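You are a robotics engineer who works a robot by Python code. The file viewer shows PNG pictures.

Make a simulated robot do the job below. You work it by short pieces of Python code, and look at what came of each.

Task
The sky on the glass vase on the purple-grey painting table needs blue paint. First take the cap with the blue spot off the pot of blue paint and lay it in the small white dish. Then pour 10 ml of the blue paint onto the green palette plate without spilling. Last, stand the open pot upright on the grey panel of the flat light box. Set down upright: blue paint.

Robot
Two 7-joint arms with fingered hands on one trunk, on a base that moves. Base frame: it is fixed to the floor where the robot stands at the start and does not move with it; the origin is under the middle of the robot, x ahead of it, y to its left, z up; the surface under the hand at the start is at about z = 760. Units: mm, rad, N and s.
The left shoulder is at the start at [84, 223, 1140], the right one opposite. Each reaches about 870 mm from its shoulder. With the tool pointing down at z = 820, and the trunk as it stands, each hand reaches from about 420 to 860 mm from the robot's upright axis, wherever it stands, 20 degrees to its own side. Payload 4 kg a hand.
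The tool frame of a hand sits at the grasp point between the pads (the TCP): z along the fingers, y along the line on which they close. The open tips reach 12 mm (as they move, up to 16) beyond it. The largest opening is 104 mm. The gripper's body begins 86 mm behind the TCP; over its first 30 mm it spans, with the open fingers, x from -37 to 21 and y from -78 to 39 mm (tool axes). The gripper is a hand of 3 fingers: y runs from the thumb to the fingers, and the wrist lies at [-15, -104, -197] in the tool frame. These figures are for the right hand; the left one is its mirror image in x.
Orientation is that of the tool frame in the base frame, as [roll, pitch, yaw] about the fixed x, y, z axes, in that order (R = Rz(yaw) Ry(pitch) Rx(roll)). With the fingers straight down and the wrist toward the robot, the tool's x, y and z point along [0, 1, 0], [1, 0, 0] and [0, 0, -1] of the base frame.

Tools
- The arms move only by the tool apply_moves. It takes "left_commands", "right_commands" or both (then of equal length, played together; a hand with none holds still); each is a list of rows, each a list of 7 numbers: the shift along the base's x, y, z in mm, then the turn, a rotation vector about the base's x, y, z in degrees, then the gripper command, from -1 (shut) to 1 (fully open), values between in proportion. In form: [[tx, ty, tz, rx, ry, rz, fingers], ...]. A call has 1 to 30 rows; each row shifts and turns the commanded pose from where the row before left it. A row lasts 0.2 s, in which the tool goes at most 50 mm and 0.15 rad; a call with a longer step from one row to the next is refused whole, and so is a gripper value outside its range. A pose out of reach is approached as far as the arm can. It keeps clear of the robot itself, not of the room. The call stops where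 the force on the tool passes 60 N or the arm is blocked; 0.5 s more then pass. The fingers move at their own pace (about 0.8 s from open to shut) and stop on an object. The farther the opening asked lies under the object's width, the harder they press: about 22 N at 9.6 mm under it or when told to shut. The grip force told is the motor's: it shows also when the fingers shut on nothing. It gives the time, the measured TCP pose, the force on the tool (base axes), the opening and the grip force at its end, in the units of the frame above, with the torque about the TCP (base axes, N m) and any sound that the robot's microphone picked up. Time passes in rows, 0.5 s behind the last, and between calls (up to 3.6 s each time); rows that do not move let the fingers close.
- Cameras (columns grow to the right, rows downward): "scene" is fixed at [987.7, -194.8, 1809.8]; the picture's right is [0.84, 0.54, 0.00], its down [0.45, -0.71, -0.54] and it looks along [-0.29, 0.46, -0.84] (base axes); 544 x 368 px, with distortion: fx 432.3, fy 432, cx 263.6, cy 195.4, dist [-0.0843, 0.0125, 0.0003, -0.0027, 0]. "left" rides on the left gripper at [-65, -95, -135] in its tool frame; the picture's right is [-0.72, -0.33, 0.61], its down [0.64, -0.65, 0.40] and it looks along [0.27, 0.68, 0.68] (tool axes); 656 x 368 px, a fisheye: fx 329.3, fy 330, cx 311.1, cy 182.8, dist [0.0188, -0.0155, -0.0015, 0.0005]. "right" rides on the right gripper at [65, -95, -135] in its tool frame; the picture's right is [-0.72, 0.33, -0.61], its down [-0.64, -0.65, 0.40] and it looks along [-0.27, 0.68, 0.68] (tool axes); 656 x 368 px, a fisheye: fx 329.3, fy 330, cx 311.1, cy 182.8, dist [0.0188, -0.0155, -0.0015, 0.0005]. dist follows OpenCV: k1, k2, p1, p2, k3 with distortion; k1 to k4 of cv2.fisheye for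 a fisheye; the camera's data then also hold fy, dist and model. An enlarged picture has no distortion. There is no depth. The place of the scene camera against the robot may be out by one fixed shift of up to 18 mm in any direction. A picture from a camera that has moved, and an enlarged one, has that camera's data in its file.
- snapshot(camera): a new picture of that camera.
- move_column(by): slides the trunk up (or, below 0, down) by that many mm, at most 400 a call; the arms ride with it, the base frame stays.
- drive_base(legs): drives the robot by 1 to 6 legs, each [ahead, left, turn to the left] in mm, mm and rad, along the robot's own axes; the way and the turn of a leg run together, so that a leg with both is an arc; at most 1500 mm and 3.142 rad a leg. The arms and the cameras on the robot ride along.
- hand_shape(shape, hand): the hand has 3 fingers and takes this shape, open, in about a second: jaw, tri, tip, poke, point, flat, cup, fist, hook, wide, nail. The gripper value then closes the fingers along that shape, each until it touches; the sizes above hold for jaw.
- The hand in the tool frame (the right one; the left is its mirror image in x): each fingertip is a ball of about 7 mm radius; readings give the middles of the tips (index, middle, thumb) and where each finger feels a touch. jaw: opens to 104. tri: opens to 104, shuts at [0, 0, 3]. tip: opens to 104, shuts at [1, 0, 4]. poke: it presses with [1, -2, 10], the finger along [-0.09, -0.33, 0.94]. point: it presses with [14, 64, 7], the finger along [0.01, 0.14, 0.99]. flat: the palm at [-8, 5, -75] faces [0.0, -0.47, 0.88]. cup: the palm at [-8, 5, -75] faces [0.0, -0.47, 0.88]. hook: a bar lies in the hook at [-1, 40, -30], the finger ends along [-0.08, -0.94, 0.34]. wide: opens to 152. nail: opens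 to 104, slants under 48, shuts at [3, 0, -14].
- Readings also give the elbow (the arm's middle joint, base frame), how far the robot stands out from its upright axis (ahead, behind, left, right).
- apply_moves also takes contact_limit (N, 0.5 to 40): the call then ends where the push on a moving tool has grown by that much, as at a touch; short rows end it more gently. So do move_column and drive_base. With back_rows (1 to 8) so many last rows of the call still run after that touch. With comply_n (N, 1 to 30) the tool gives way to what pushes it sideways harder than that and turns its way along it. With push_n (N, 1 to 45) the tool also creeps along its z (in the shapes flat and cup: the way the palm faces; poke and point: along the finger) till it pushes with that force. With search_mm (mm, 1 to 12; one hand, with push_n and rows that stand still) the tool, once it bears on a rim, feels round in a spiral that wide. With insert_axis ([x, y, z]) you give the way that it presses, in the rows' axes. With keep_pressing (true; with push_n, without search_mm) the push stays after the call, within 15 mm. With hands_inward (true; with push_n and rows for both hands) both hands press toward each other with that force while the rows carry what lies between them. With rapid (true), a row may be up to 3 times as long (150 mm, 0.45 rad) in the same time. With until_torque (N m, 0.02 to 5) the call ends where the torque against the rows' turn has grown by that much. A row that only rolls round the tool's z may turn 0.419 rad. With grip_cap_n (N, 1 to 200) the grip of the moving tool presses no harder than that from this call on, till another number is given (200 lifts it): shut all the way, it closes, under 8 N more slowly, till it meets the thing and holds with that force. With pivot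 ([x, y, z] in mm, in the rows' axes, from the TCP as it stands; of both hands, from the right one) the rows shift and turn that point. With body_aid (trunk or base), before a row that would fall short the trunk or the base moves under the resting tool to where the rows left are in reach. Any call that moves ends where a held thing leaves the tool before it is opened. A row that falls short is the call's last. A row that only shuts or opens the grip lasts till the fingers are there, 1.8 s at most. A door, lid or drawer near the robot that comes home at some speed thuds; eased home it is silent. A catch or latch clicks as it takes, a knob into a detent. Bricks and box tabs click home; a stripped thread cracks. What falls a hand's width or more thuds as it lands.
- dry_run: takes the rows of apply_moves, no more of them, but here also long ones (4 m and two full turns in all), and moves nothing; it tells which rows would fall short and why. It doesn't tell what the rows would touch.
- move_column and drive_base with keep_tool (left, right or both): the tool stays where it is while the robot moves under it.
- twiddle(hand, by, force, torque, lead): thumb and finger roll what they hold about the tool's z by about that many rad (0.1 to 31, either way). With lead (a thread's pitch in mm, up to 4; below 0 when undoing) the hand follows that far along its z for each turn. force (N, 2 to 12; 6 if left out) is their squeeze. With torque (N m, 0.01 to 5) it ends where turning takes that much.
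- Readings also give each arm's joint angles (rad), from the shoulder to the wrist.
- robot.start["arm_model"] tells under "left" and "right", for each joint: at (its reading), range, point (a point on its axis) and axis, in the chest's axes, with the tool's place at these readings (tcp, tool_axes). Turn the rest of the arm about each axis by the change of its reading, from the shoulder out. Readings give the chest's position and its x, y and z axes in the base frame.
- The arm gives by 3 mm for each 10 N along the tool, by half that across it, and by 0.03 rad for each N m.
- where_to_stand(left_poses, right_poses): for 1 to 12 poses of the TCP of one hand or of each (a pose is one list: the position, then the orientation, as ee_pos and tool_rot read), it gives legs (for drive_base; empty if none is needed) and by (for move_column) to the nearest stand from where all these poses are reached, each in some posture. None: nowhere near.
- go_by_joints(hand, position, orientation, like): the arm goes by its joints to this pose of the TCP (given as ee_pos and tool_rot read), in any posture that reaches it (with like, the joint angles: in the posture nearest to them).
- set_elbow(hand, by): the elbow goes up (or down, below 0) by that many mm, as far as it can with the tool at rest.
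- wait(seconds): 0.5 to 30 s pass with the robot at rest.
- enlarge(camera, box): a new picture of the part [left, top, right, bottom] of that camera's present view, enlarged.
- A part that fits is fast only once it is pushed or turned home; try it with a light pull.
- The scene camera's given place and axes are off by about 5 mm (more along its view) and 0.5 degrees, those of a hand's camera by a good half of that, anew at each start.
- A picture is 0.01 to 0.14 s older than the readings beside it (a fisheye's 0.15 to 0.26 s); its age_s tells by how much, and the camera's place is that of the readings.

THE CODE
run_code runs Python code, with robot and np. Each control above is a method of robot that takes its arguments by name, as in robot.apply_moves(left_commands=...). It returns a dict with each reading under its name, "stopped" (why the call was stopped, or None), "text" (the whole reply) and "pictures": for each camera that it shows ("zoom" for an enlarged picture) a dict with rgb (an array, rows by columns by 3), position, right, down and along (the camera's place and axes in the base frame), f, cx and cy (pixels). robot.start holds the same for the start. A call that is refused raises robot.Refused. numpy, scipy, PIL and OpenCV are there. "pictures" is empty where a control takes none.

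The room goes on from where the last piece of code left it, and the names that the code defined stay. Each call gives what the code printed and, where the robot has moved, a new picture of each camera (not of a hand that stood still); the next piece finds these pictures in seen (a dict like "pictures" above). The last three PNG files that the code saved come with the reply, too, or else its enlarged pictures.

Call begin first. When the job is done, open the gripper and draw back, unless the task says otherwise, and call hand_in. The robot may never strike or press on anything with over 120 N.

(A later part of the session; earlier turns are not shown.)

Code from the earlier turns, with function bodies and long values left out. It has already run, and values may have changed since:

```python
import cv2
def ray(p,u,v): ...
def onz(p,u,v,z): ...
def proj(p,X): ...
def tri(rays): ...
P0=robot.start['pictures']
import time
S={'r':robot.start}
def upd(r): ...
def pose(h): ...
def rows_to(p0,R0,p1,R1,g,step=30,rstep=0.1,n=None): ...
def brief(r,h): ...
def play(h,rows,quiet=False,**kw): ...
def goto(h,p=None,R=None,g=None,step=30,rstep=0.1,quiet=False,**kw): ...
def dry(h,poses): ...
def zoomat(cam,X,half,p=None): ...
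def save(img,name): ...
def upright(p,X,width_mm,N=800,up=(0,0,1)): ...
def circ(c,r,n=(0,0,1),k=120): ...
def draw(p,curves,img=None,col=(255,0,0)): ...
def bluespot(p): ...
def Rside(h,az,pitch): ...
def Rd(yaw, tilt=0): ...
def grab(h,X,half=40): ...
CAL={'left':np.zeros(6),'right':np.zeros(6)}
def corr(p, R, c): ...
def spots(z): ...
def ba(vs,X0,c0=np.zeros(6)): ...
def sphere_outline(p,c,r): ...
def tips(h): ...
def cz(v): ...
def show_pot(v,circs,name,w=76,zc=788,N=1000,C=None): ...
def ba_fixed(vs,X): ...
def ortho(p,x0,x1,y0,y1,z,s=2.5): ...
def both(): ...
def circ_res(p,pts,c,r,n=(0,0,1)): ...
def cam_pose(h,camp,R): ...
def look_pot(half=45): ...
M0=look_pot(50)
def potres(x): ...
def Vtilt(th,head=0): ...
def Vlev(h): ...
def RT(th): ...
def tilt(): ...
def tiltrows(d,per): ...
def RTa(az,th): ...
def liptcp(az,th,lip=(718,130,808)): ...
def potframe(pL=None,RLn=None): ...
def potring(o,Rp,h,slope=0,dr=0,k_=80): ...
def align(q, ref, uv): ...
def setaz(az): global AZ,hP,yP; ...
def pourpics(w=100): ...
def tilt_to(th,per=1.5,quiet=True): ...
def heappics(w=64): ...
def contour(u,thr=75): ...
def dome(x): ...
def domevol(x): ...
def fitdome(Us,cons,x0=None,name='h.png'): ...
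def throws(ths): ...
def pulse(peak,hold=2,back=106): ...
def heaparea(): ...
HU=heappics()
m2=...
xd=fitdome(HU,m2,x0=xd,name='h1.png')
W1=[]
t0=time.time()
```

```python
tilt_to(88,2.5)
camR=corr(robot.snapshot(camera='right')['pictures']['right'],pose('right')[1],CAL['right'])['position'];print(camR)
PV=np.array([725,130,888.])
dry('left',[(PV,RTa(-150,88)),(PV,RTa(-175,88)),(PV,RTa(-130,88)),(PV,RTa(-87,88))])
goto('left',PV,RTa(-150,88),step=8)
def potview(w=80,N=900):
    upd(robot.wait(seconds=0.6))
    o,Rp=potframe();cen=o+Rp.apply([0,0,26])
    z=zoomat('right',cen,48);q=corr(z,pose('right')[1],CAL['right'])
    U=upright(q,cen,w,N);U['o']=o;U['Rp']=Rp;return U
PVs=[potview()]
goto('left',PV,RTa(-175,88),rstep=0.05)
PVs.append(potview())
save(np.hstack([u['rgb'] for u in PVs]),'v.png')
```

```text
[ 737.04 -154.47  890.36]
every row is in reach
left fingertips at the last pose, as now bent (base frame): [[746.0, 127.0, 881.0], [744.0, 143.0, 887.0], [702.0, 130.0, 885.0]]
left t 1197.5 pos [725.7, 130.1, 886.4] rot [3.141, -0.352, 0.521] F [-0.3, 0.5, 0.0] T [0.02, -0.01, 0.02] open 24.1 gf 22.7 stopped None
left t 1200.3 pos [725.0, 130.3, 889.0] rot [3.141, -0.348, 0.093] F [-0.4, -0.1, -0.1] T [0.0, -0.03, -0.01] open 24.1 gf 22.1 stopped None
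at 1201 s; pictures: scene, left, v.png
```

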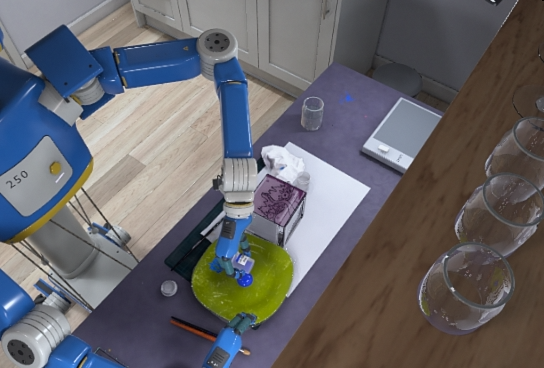

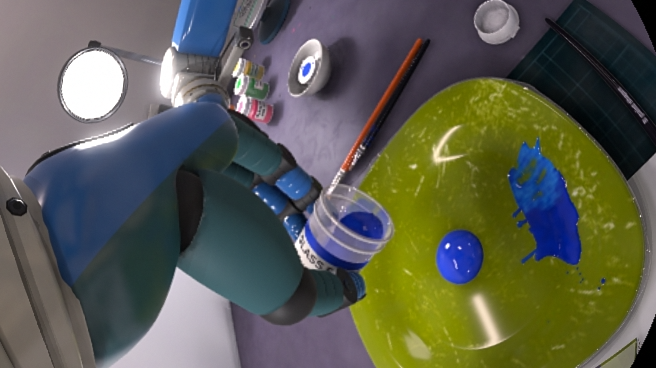

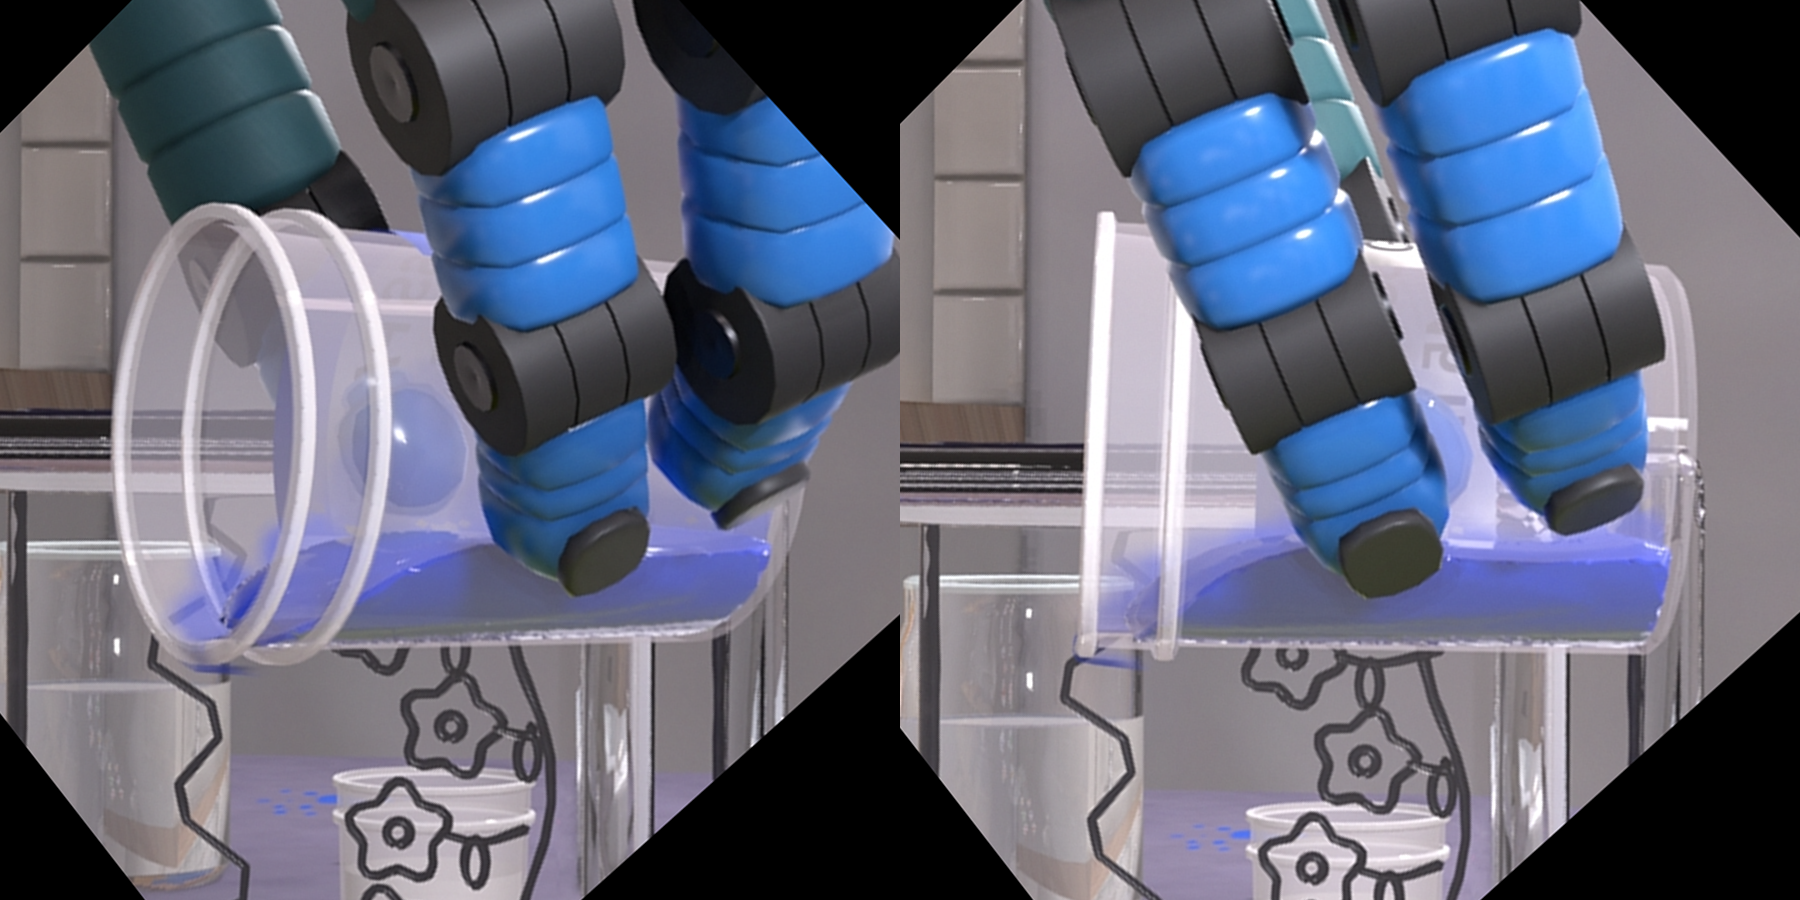

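```python
r=S['r'];print(r['left_fingertips'],r['left_touch'],r['left_opening'])
r=play('left',[[0,0,0,0,0,0,-1]]*3,grip_cap_n=12)
print(r['left_fingertips'],r['left_touch'],r['left_opening'])
zl=zoomat('left',pose('left')[0]+pose('left')[1].apply([-8,0,-2]),70)
save(np.hstack([M0['ql']['rgb'],zl['rgb']]),'l.png')
U=PVs[1]
img=draw(U,[potring(U['o'],U['Rp'],h) for h in (0,51)]);save(img,'v1.png')
U2=upright(U,U['o']+U['Rp'].apply([8,0,26]),64,1400);save(U2['rgb'][300:1100],'v2.png')
```

```text
[[-6.4, 20.3, 3.2], [11.2, 19.3, 4.0], [-0.1, -23.8, 3.3]] [[-6.5, 16.2, 4.2], [10.7, 15.5, 4.1], [-0.3, -20.2, 3.1]] 24.1
left t 1201.9 pos [725.0, 130.0, 889.1] rot [3.141, -0.348, 0.093] F [-0.1, -0.2, -0.7] T [-0.02, -0.02, -0.01] open 25.9 gf 12.2 stopped None
[[-6.4, 20.3, 3.2], [11.1, 20.8, 4.0], [0.7, -24.7, 2.8]] [[-6.3, 15.4, 4.3], [10.2, 15.0, 4.7], [0.1, -19.4, 3.1]] 25.9
at 1202 s; pictures: scene, l.png, v1.png, v2.png
```

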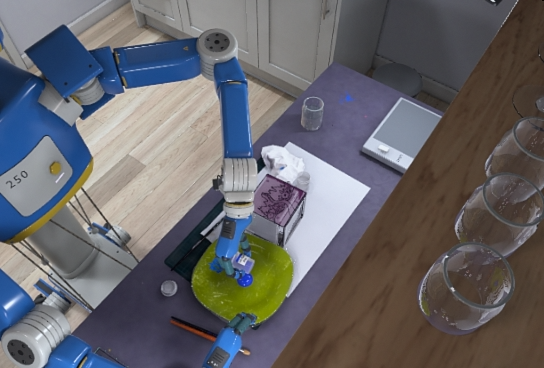

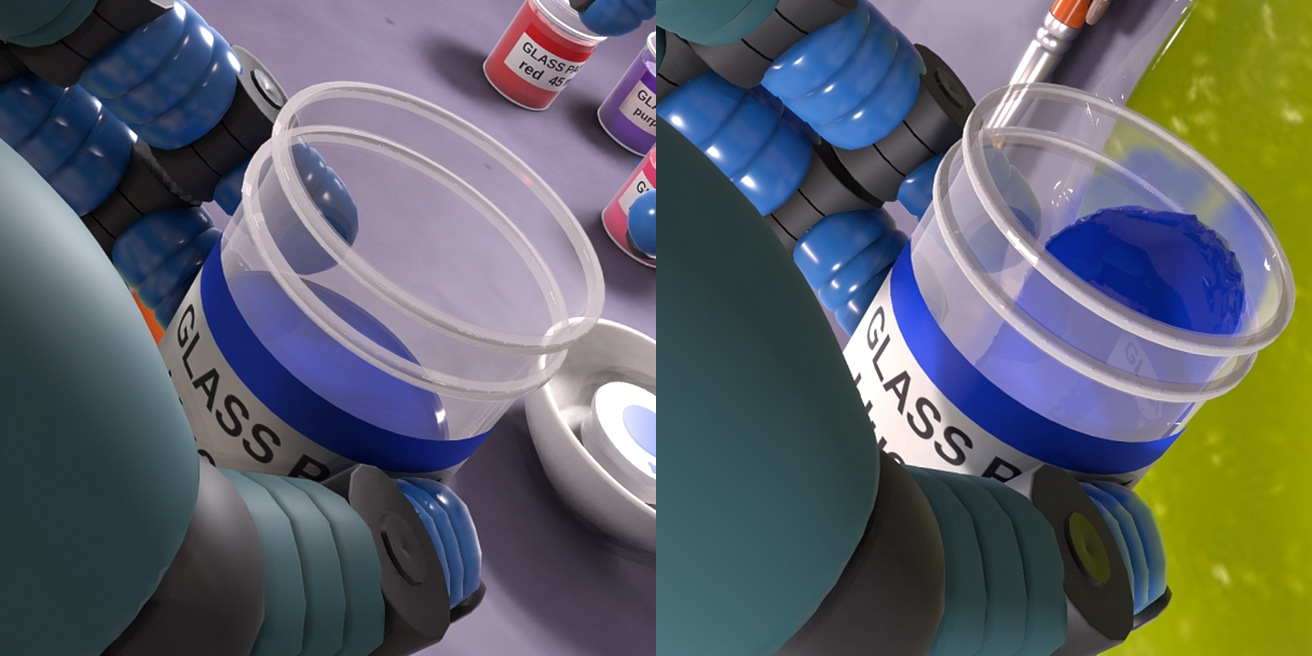

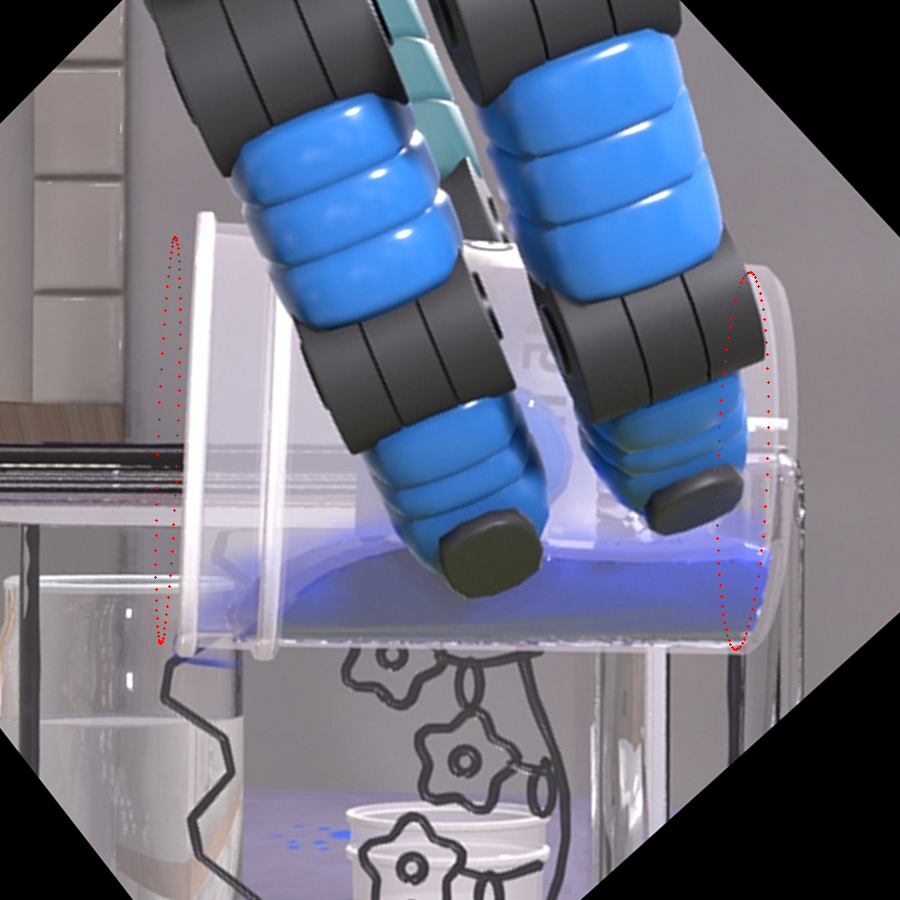

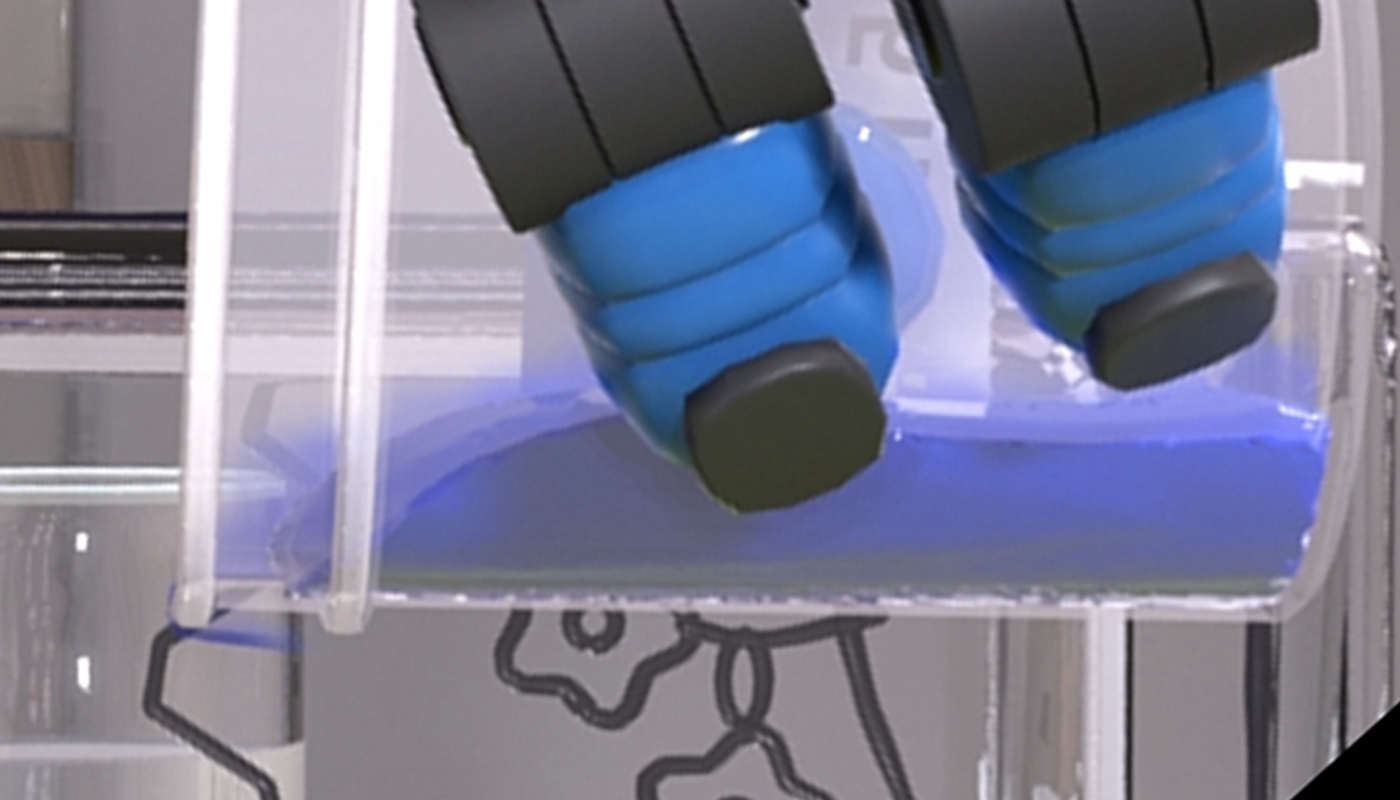

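```python
goto('left',PV,RTa(-130,88),rstep=0.06)
goto('left',PV,RTa(-88,88),rstep=0.06)
PVs.append(potview(60))
save(PVs[-1]['rgb'],'v1.png')
PU=np.array([712,135,940.])
dry('left',[(PU,RTa(-80,80)),(PU,RTa(-80,40)),(PU,RTa(-80,0))])
```

```text
left t 1204.8 pos [724.4, 130.2, 887.7] rot [3.141, -0.349, 0.87] F [0.1, 1.1, -0.4] T [0.0, -0.01, 0.03] open 26.6 gf 12.4 stopped None
left t 1207.9 pos [725.0, 129.4, 886.9] rot [3.14, -0.341, 1.61] F [0.0, 0.0, 0.0] T [-0.01, 0.02, 0.0] open 26.7 gf 11.8 stopped None
every row is in reach
left fingertips at the last pose, as now bent (base frame): [[733.0, 134.0, 944.0], [732.0, 139.0, 929.0], [688.0, 129.0, 940.0]]
at 1208 s; pictures: scene, left, v1.png
```

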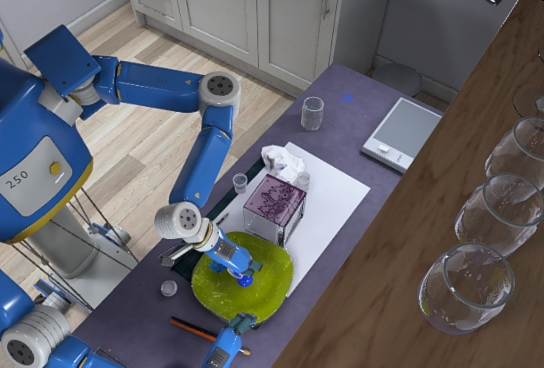

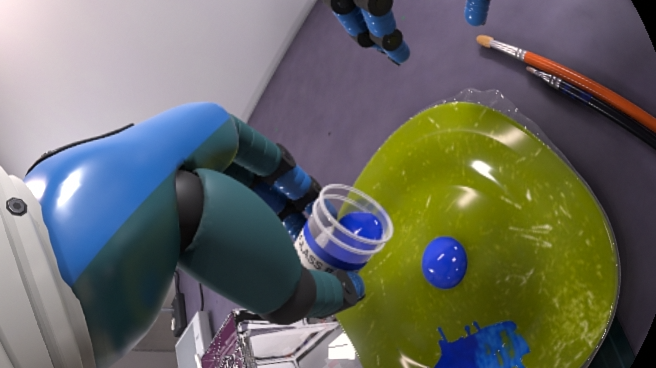

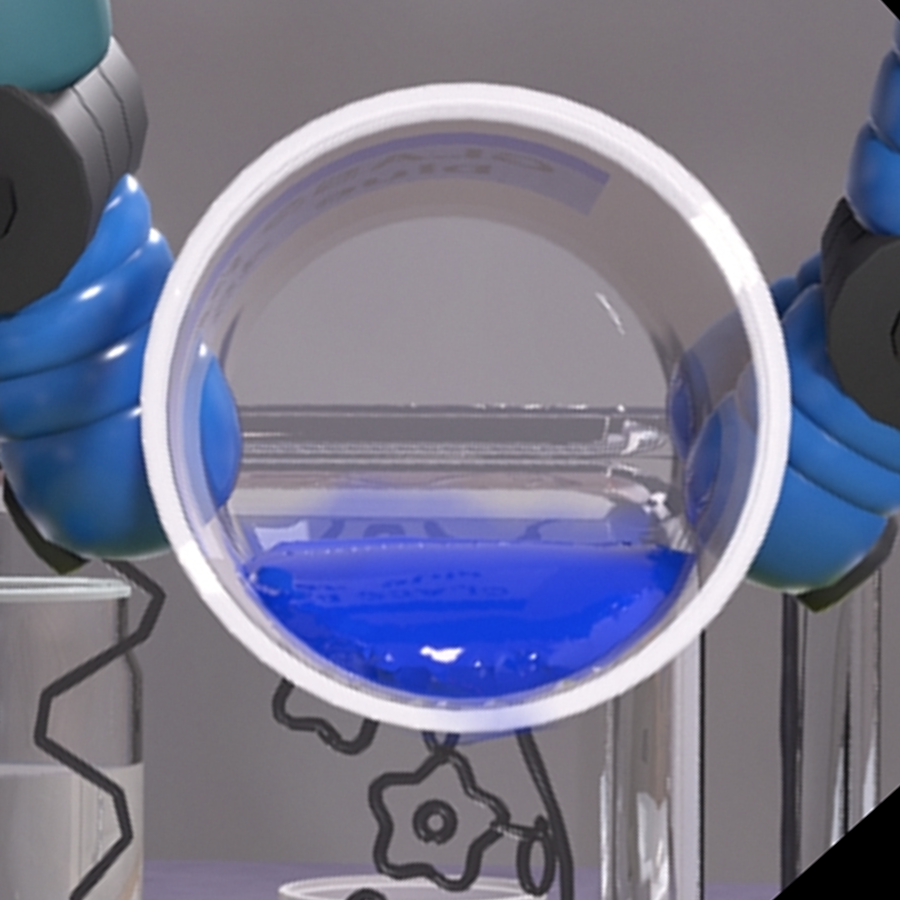

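```python
setaz(-80)
goto('left',PU,RTa(-80,75),step=8,rstep=0.05)
goto('left',PU,RTa(-80,0),rstep=0.06)
upd(robot.wait(seconds=5))
RO3=Rd(90,47);PO3=cam_pose('right',(735,-150,935),RO3)
goto('right',PO3,RO3,step=12)
PVs.append(potview(76,1000));save(PVs[-1]['rgb'],'v1.png')
zl=zoomat('left',pose('left')[0]+pose('left')[1].apply([-8,0,-2]),70);save(zl['rgb'],'l.png')
```

```text
left t 1210.2 pos [712.5, 135.0, 941.1] rot [-3.141, -0.132, 1.741] F [-0.2, -1.1, 0.0] T [0.01, 0.02, -0.03] open 26.7 gf 12.5 stopped None
left t 1215.1 pos [711.8, 136.3, 938.0] rot [3.141, 1.193, 1.742] F [-0.7, 1.1, -0.6] T [0.02, 0.05, 0.0] open 27.2 gf 12.0 stopped None
right t 1221.7 pos [800.7, 12.8, 910.6] rot [2.326, 0.006, 3.137] F [-0.6, 0.1, 0.5] T [0.02, 0.01, 0.02] open 50.5 gf 0.2 stopped None
at 1222 s; pictures: scene, right, left, v1.png, l.png
```

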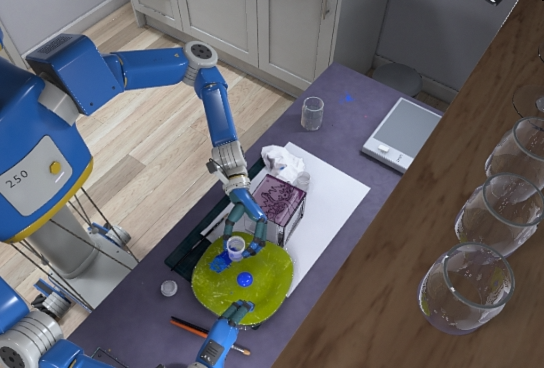

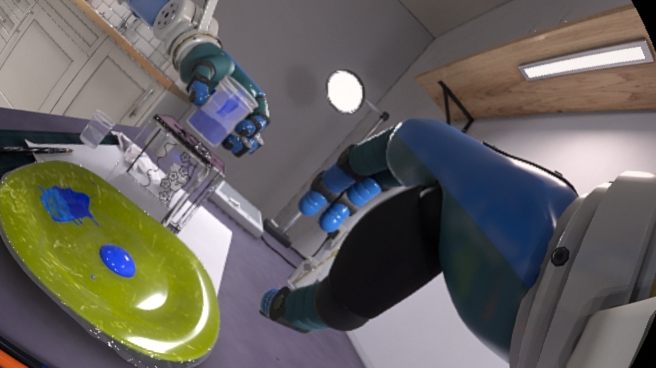

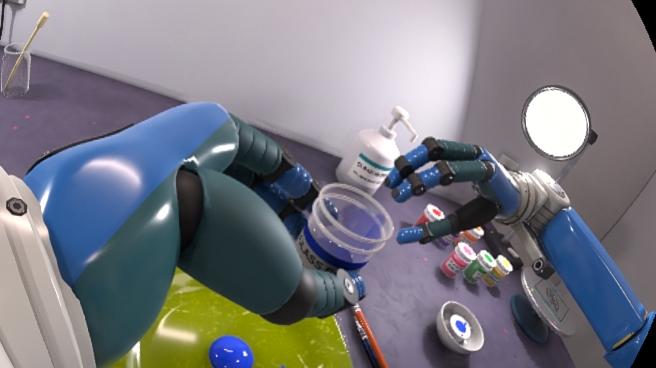

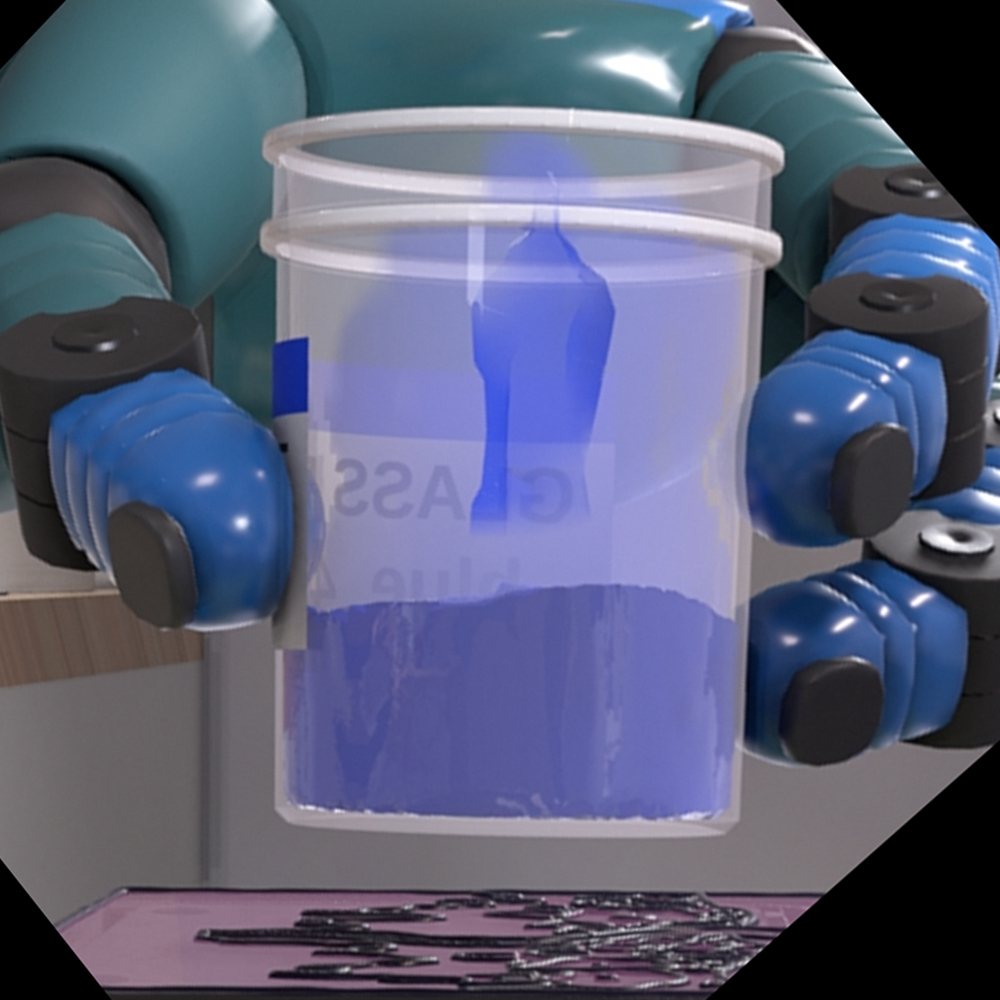

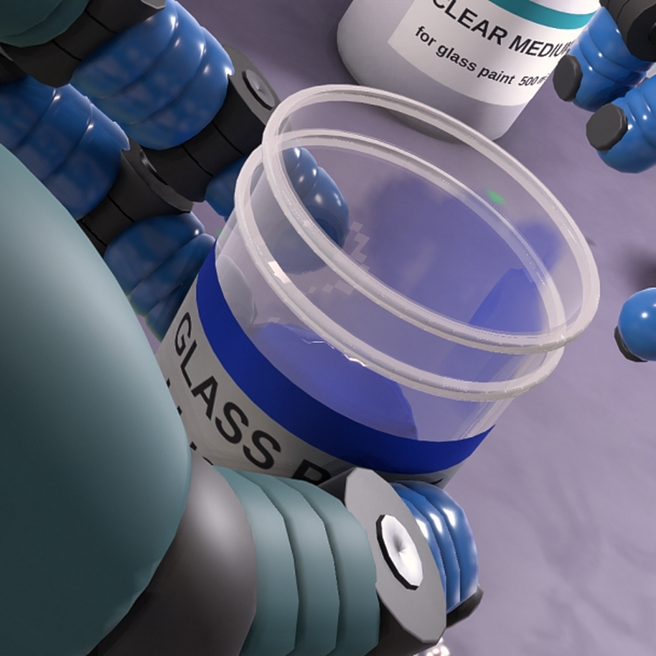

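```python
dry('left',[(PU,RTa(-125,0))]);dry('left',[(PU,RTa(-20,0))])
goto('left',PU,RTa(-25,0),rstep=0.06)
Va=potview(64,900)
goto('left',PU+[0,0,5],RTa(-120,0),rstep=0.06)
Vb=potview(64,900)
save(np.hstack([Va['rgb'],Vb['rgb']]),'v.png')
```

```text
every row is in reach
left fingertips at the last pose, as now bent (base frame): [[725.0, 120.0, 945.0], [728.0, 124.0, 929.0], [691.0, 148.0, 940.0]]
every row is in reach
left fingertips at the last pose, as now bent (base frame): [[724.0, 153.0, 945.0], [719.0, 155.0, 929.0], [706.0, 113.0, 940.0]]
left t 1226.7 pos [711.9, 135.8, 942.1] rot [-3.131, 1.187, 2.72] F [0.8, -0.8, -0.2] T [0.01, -0.02, -0.03] open 27.2 gf 12.2 stopped None
left t 1233.8 pos [712.0, 136.6, 943.9] rot [3.137, 1.183, 1.044] F [0.2, 0.7, -0.2] T [0.01, -0.03, -0.01] open 27.1 gf 12.4 stopped None
at 1234 s; pictures: scene, left, v.png
```

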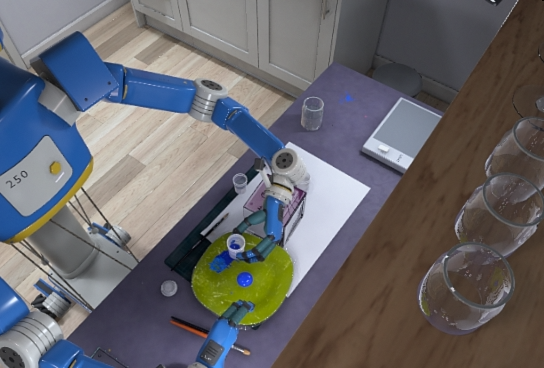

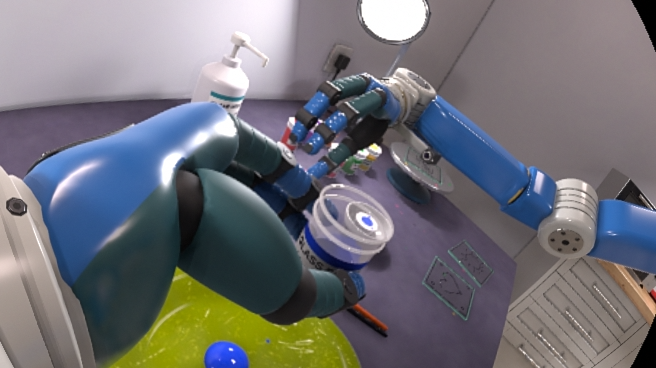

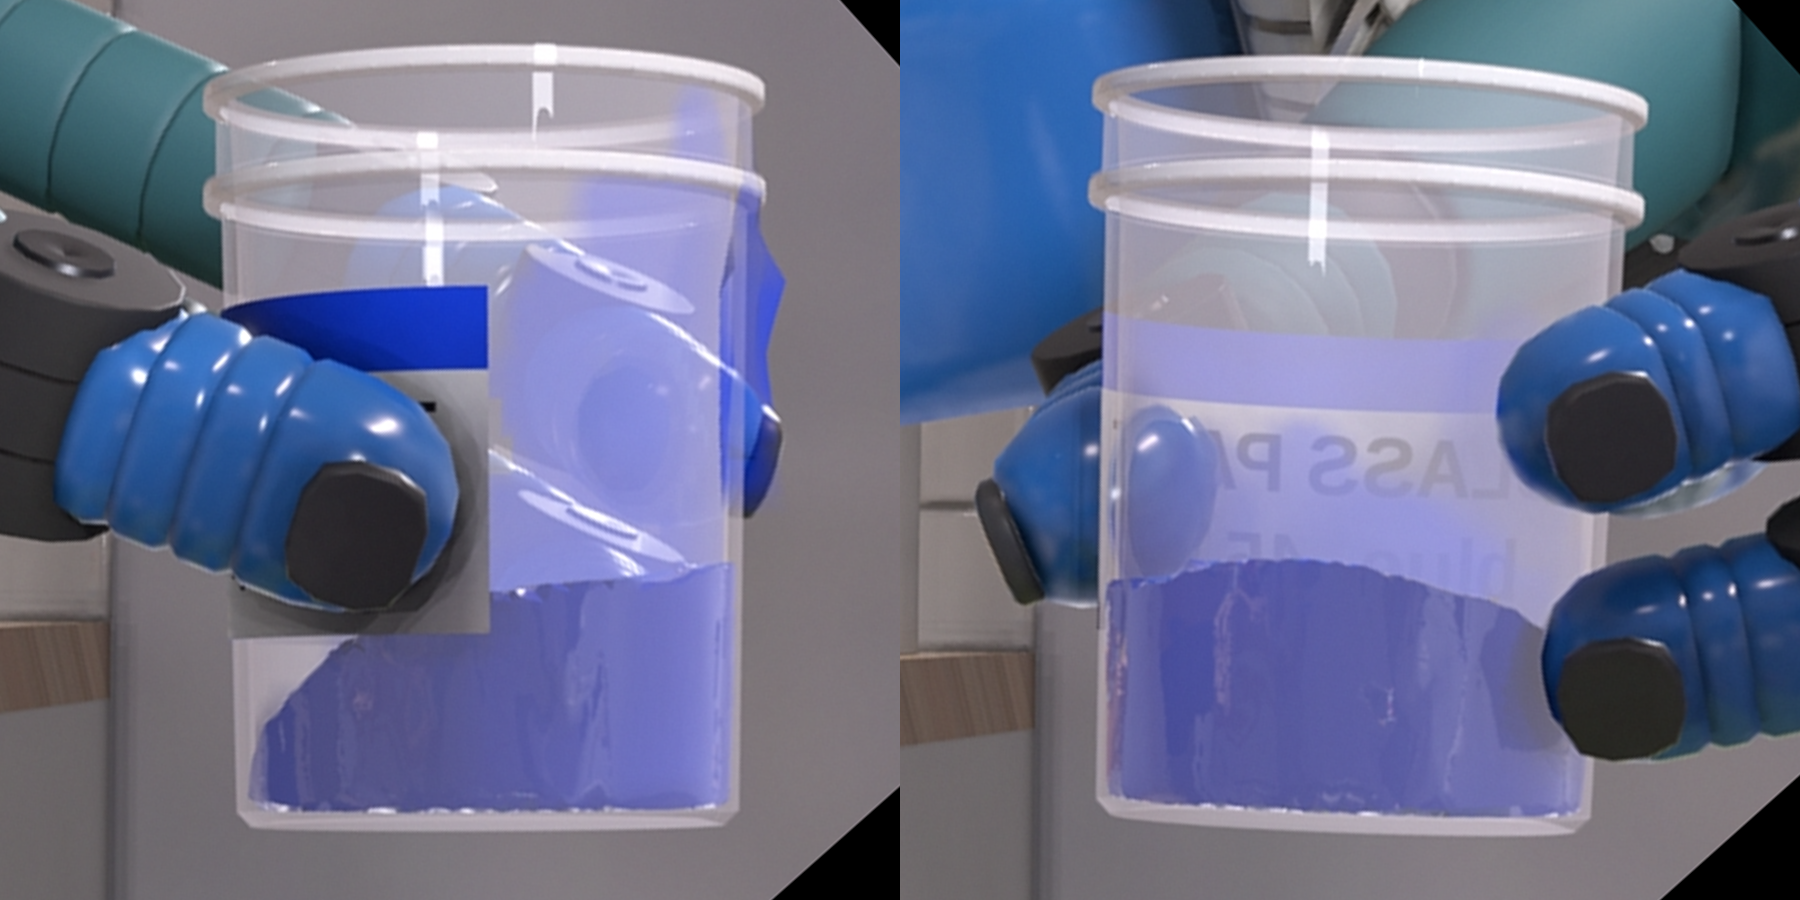

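```python
goto('left',PU+[0,0,30],RTa(-40,0),rstep=0.06)
Vc=potview(76,900);save(Vc['rgb'],'v.png')
zp=zoomat('right',[718,135,772],110);save(zp['rgb'],'p.png')
goto('right',[720,-120,990],Rd(70,30))
goto('right',[640,-220,1030],Rd(20,0))
print(S['r']['stands out'])
```

```text
left t 1239.5 pos [711.4, 133.5, 971.6] rot [3.135, 1.183, 2.434] F [-0.6, 0.2, 0.3] T [-0.04, -0.03, 0.02] open 27.1 gf 11.8 stopped None
right t 1242.5 pos [719.8, -119.0, 989.5] rot [2.617, -0.003, 2.792] F [0.8, 0.0, 0.3] T [0.0, 0.01, -0.02] open 50.5 gf 0.1 stopped None
right t 1245.3 pos [639.3, -221.3, 1030.5] rot [3.136, -0.001, 1.922] F [0.3, -0.6, -0.3] T [-0.01, 0.01, -0.01] open 50.5 gf 0.0 stopped None
[602.0, 330.0, 441.0, 586.0]
at 1245 s; pictures: scene, right, left, v.png, p.png
```

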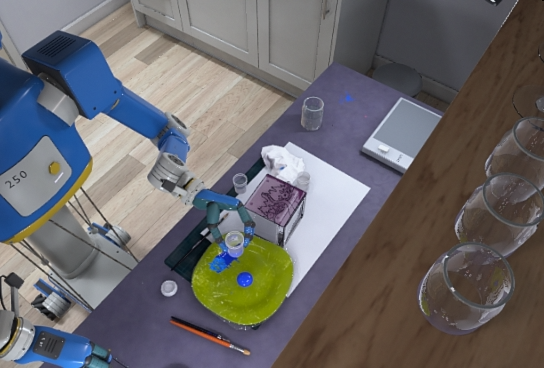

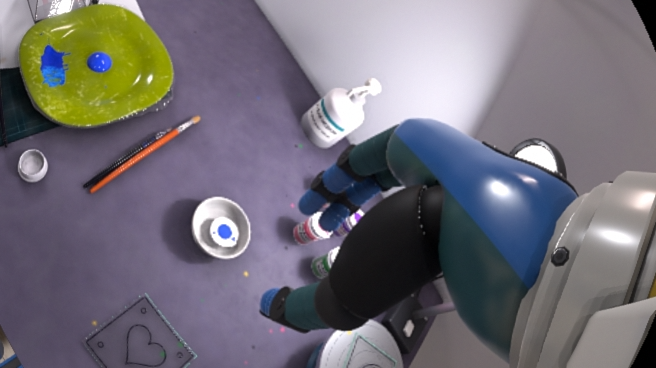

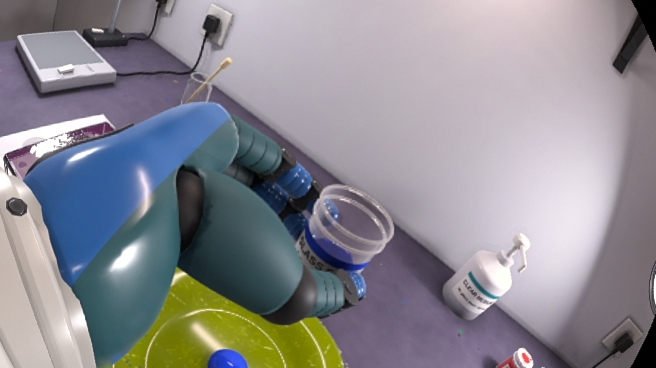

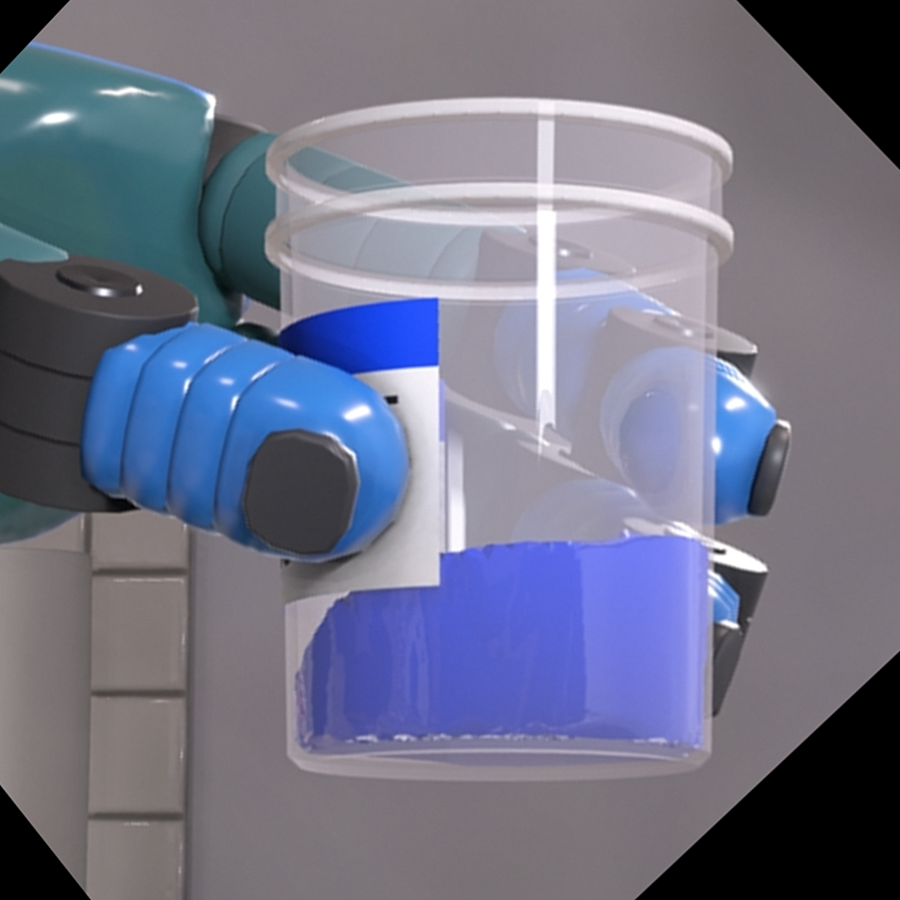

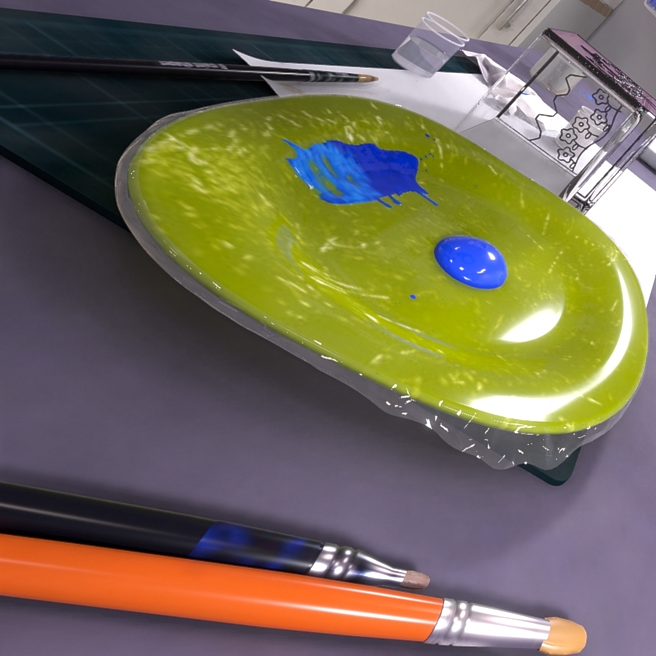

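```python
zL1=robot.enlarge(camera='left',box=[5,10,135,110])['pictures']['zoom'];qL1=corr(zL1,pose('left')[1],CAL['left'])
zS1=robot.enlarge(camera='scene',box=[345,85,455,185])['pictures']['zoom']
print(zL1['rgb'].shape,zS1['rgb'].shape)
```

```text
(656, 656, 3) (371, 544, 3)
at 1245 s; pictures: 484_zoom.png, 485_zoom.png
```

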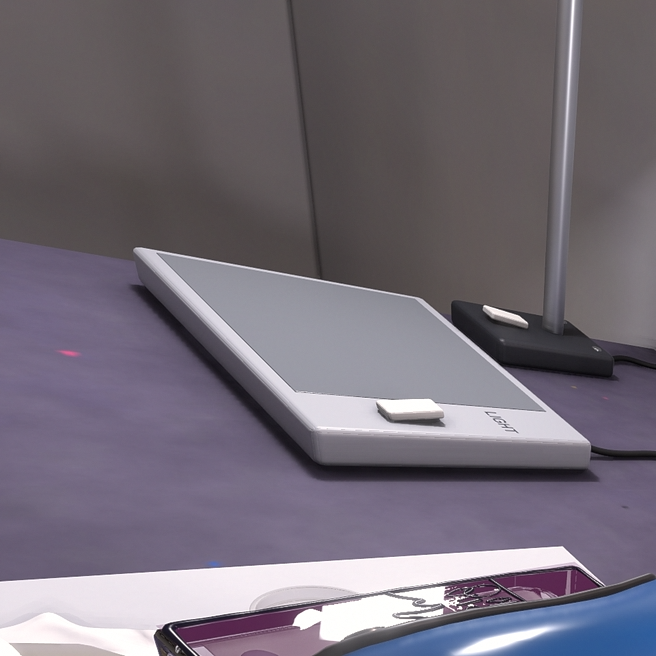

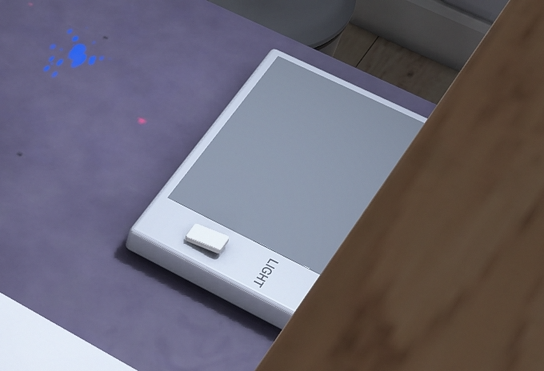

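```python
for n,a_,b_ in [('near-right corner',(294,391),(167,198)),('near-left',(157,253),(279,56)),('switch',(410,405),(207,234)),('pink',(68,353),(142,121))]:
    print(n,tri([ray(qL1,*a_),ray(zS1,*b_)]))
for z in (780,785):
    print(z,[onz(qL1,*uv,z) for uv in [(294,391),(157,253),(414,298),(545,411)]])
print('lamp base',onz(qL1,505,372,761),onz(qL1,452,320,761),'glass',onz(P0['scene'],312,125,761))
RB=Rside('left',-25,22)
print(robot.where_to_stand(left_poses=[[880,820,z]+list(RB.as_euler('xyz')) for z in (805,950)])['text'])
print(S['r']['robot x, y, heading'])
```

```text
near-right corner (array([801.64, 728.54, 788.57]), [np.float64(5.144972978011587), np.float64(5.144972978011473)])
near-left (array([816.49, 938.98, 787.99]), [np.float64(5.112693030045073), np.float64(5.112693030045211)])
switch (array([849.02, 701.78, 796.81]), [np.float64(3.6647789489511786), np.float64(3.664778948951151)])
pink (array([737.75, 827.61, 758.17]), [np.float64(5.553363998399181), np.float64(5.55336399839895)])
780 [array([807.2 , 755.51, 780.  ]), array([821.77, 972.06, 780.  ]), array([975.46, 962.12, 780.  ]), array([960.53, 743.99, 780.  ])]
785 [array([803.34, 744.91, 785.  ]), array([817.66, 957.82, 785.  ]), array([968.76, 948.04, 785.  ]), array([954.08, 733.59, 785.  ])]
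lamp base [995.26 860.19 761.  ] [1010.43  971.7   761.  ] glass [611.48 688.98 761.  ]
legs: [[150.0, 225.0, 0.0]]
by: -100.0
[136.4, -1.6, -0.008]
at 1245 s; pictures: scene
```

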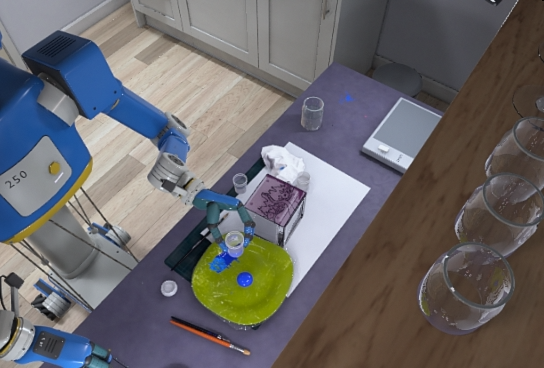

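```python
goto('left',[700,160,1000],RTa(-25,0),step=12,rstep=0.06)
r=upd(robot.drive_base(legs=[[0,470,0]]));brief(r,'left');brief(r,'right');print(r['robot x, y, heading'],r['left_elbow'],r['right_elbow'])
```

```text
left t 1246.7 pos [699.0, 159.9, 999.5] rot [-3.135, 1.186, 2.709] F [0.0, 0.5, -0.3] T [0.0, 0.01, -0.01] open 27.1 gf 12.4 stopped None
left t 1249.7 pos [700.3, 629.0, 999.6] rot [3.14, 1.188, 2.704] F [-0.2, -0.2, 0.0] T [0.03, -0.02, 0.03] open 27.1 gf 12.4 stopped None
right t 1249.7 pos [641.1, 246.0, 1029.7] rot [3.136, -0.001, 1.922] F [0.3, -0.6, -0.6] T [0.02, 0.0, -0.01] open 50.5 gf 0.1 stopped None
[136.2, 472.4, -0.002] [320.0, 802.6, 854.2] [362.4, -37.0, 1116.4]
at 1250 s; pictures: scene, right, left
```

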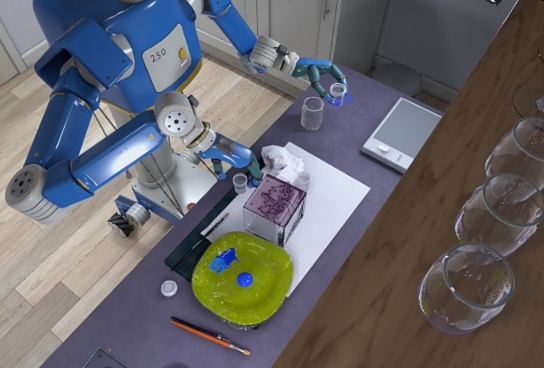

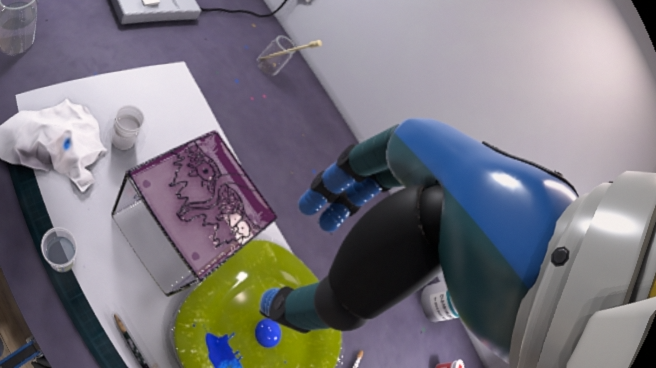

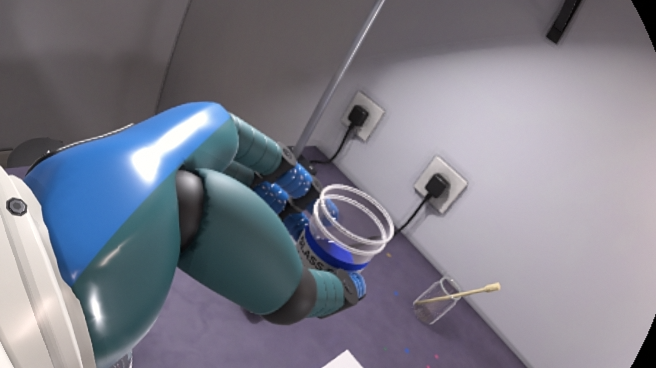

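```python
r=upd(robot.set_elbow(hand='left',by=150));print(r['left_elbow'],r['left_joint angles'])
r=upd(robot.drive_base(legs=[[90,0,0]]));brief(r,'left');brief(r,'right');print(r['robot x, y, heading'],r['left_elbow'],r['right_elbow'])
RO4=Rd(80,35);PO4=cam_pose('right',(720,250,1030),RO4);print(PO4)
dry('right',[(PO4,RO4)])
goto('right',PO4,RO4)
upd(robot.wait(seconds=0.5))
pr=robot.snapshot(camera='right')['pictures']['right'];qr4=corr(pr,pose('right')[1],CAL['right'])
save(cv2.resize(pr['rgb'],None,fx=2,fy=2,interpolation=cv2.INTER_CUBIC),'r.png')
zR4=zoomat('right',[885,843,785],55,pr);qR4=corr(zR4,pose('right')[1],CAL['right']);save(zR4['rgb'],'z.png')
```

```text
[398.5, 922.6, 995.0] [0.63, 0.939, -0.834, 2.414, -0.147, -1.7, 2.695]
left t 1253.0 pos [789.9, 633.4, 1000.6] rot [-3.135, 1.193, 2.71] F [0.6, -0.7, -0.6] T [-0.03, 0.01, 0.0] open 27.1 gf 11.7 stopped None
right t 1253.0 pos [731.0, 250.0, 1032.5] rot [3.136, 0.002, 1.92] F [0.5, 0.0, 0.9] T [-0.01, -0.02, -0.04] open 50.5 gf 0.0 stopped None
[226.7, 468.9, -0.005] [491.1, 925.0, 997.4] [456.6, -39.6, 1114.9]
[810.97 391.61 973.9 ]
every row is in reach
right fingertips at the last pose, as now bent (base frame): [[811.0, 422.0, 987.0], [828.0, 420.0, 987.0], [807.0, 367.0, 950.0]]
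right t 1255.9 pos [812.4, 393.1, 971.9] rot [2.534, 0.001, 2.967] F [-0.3, 0.1, -0.1] T [0.0, -0.03, 0.01] open 50.5 gf 0.1 stopped None
at 1256 s; pictures: scene, right, left, r.png, z.png
```

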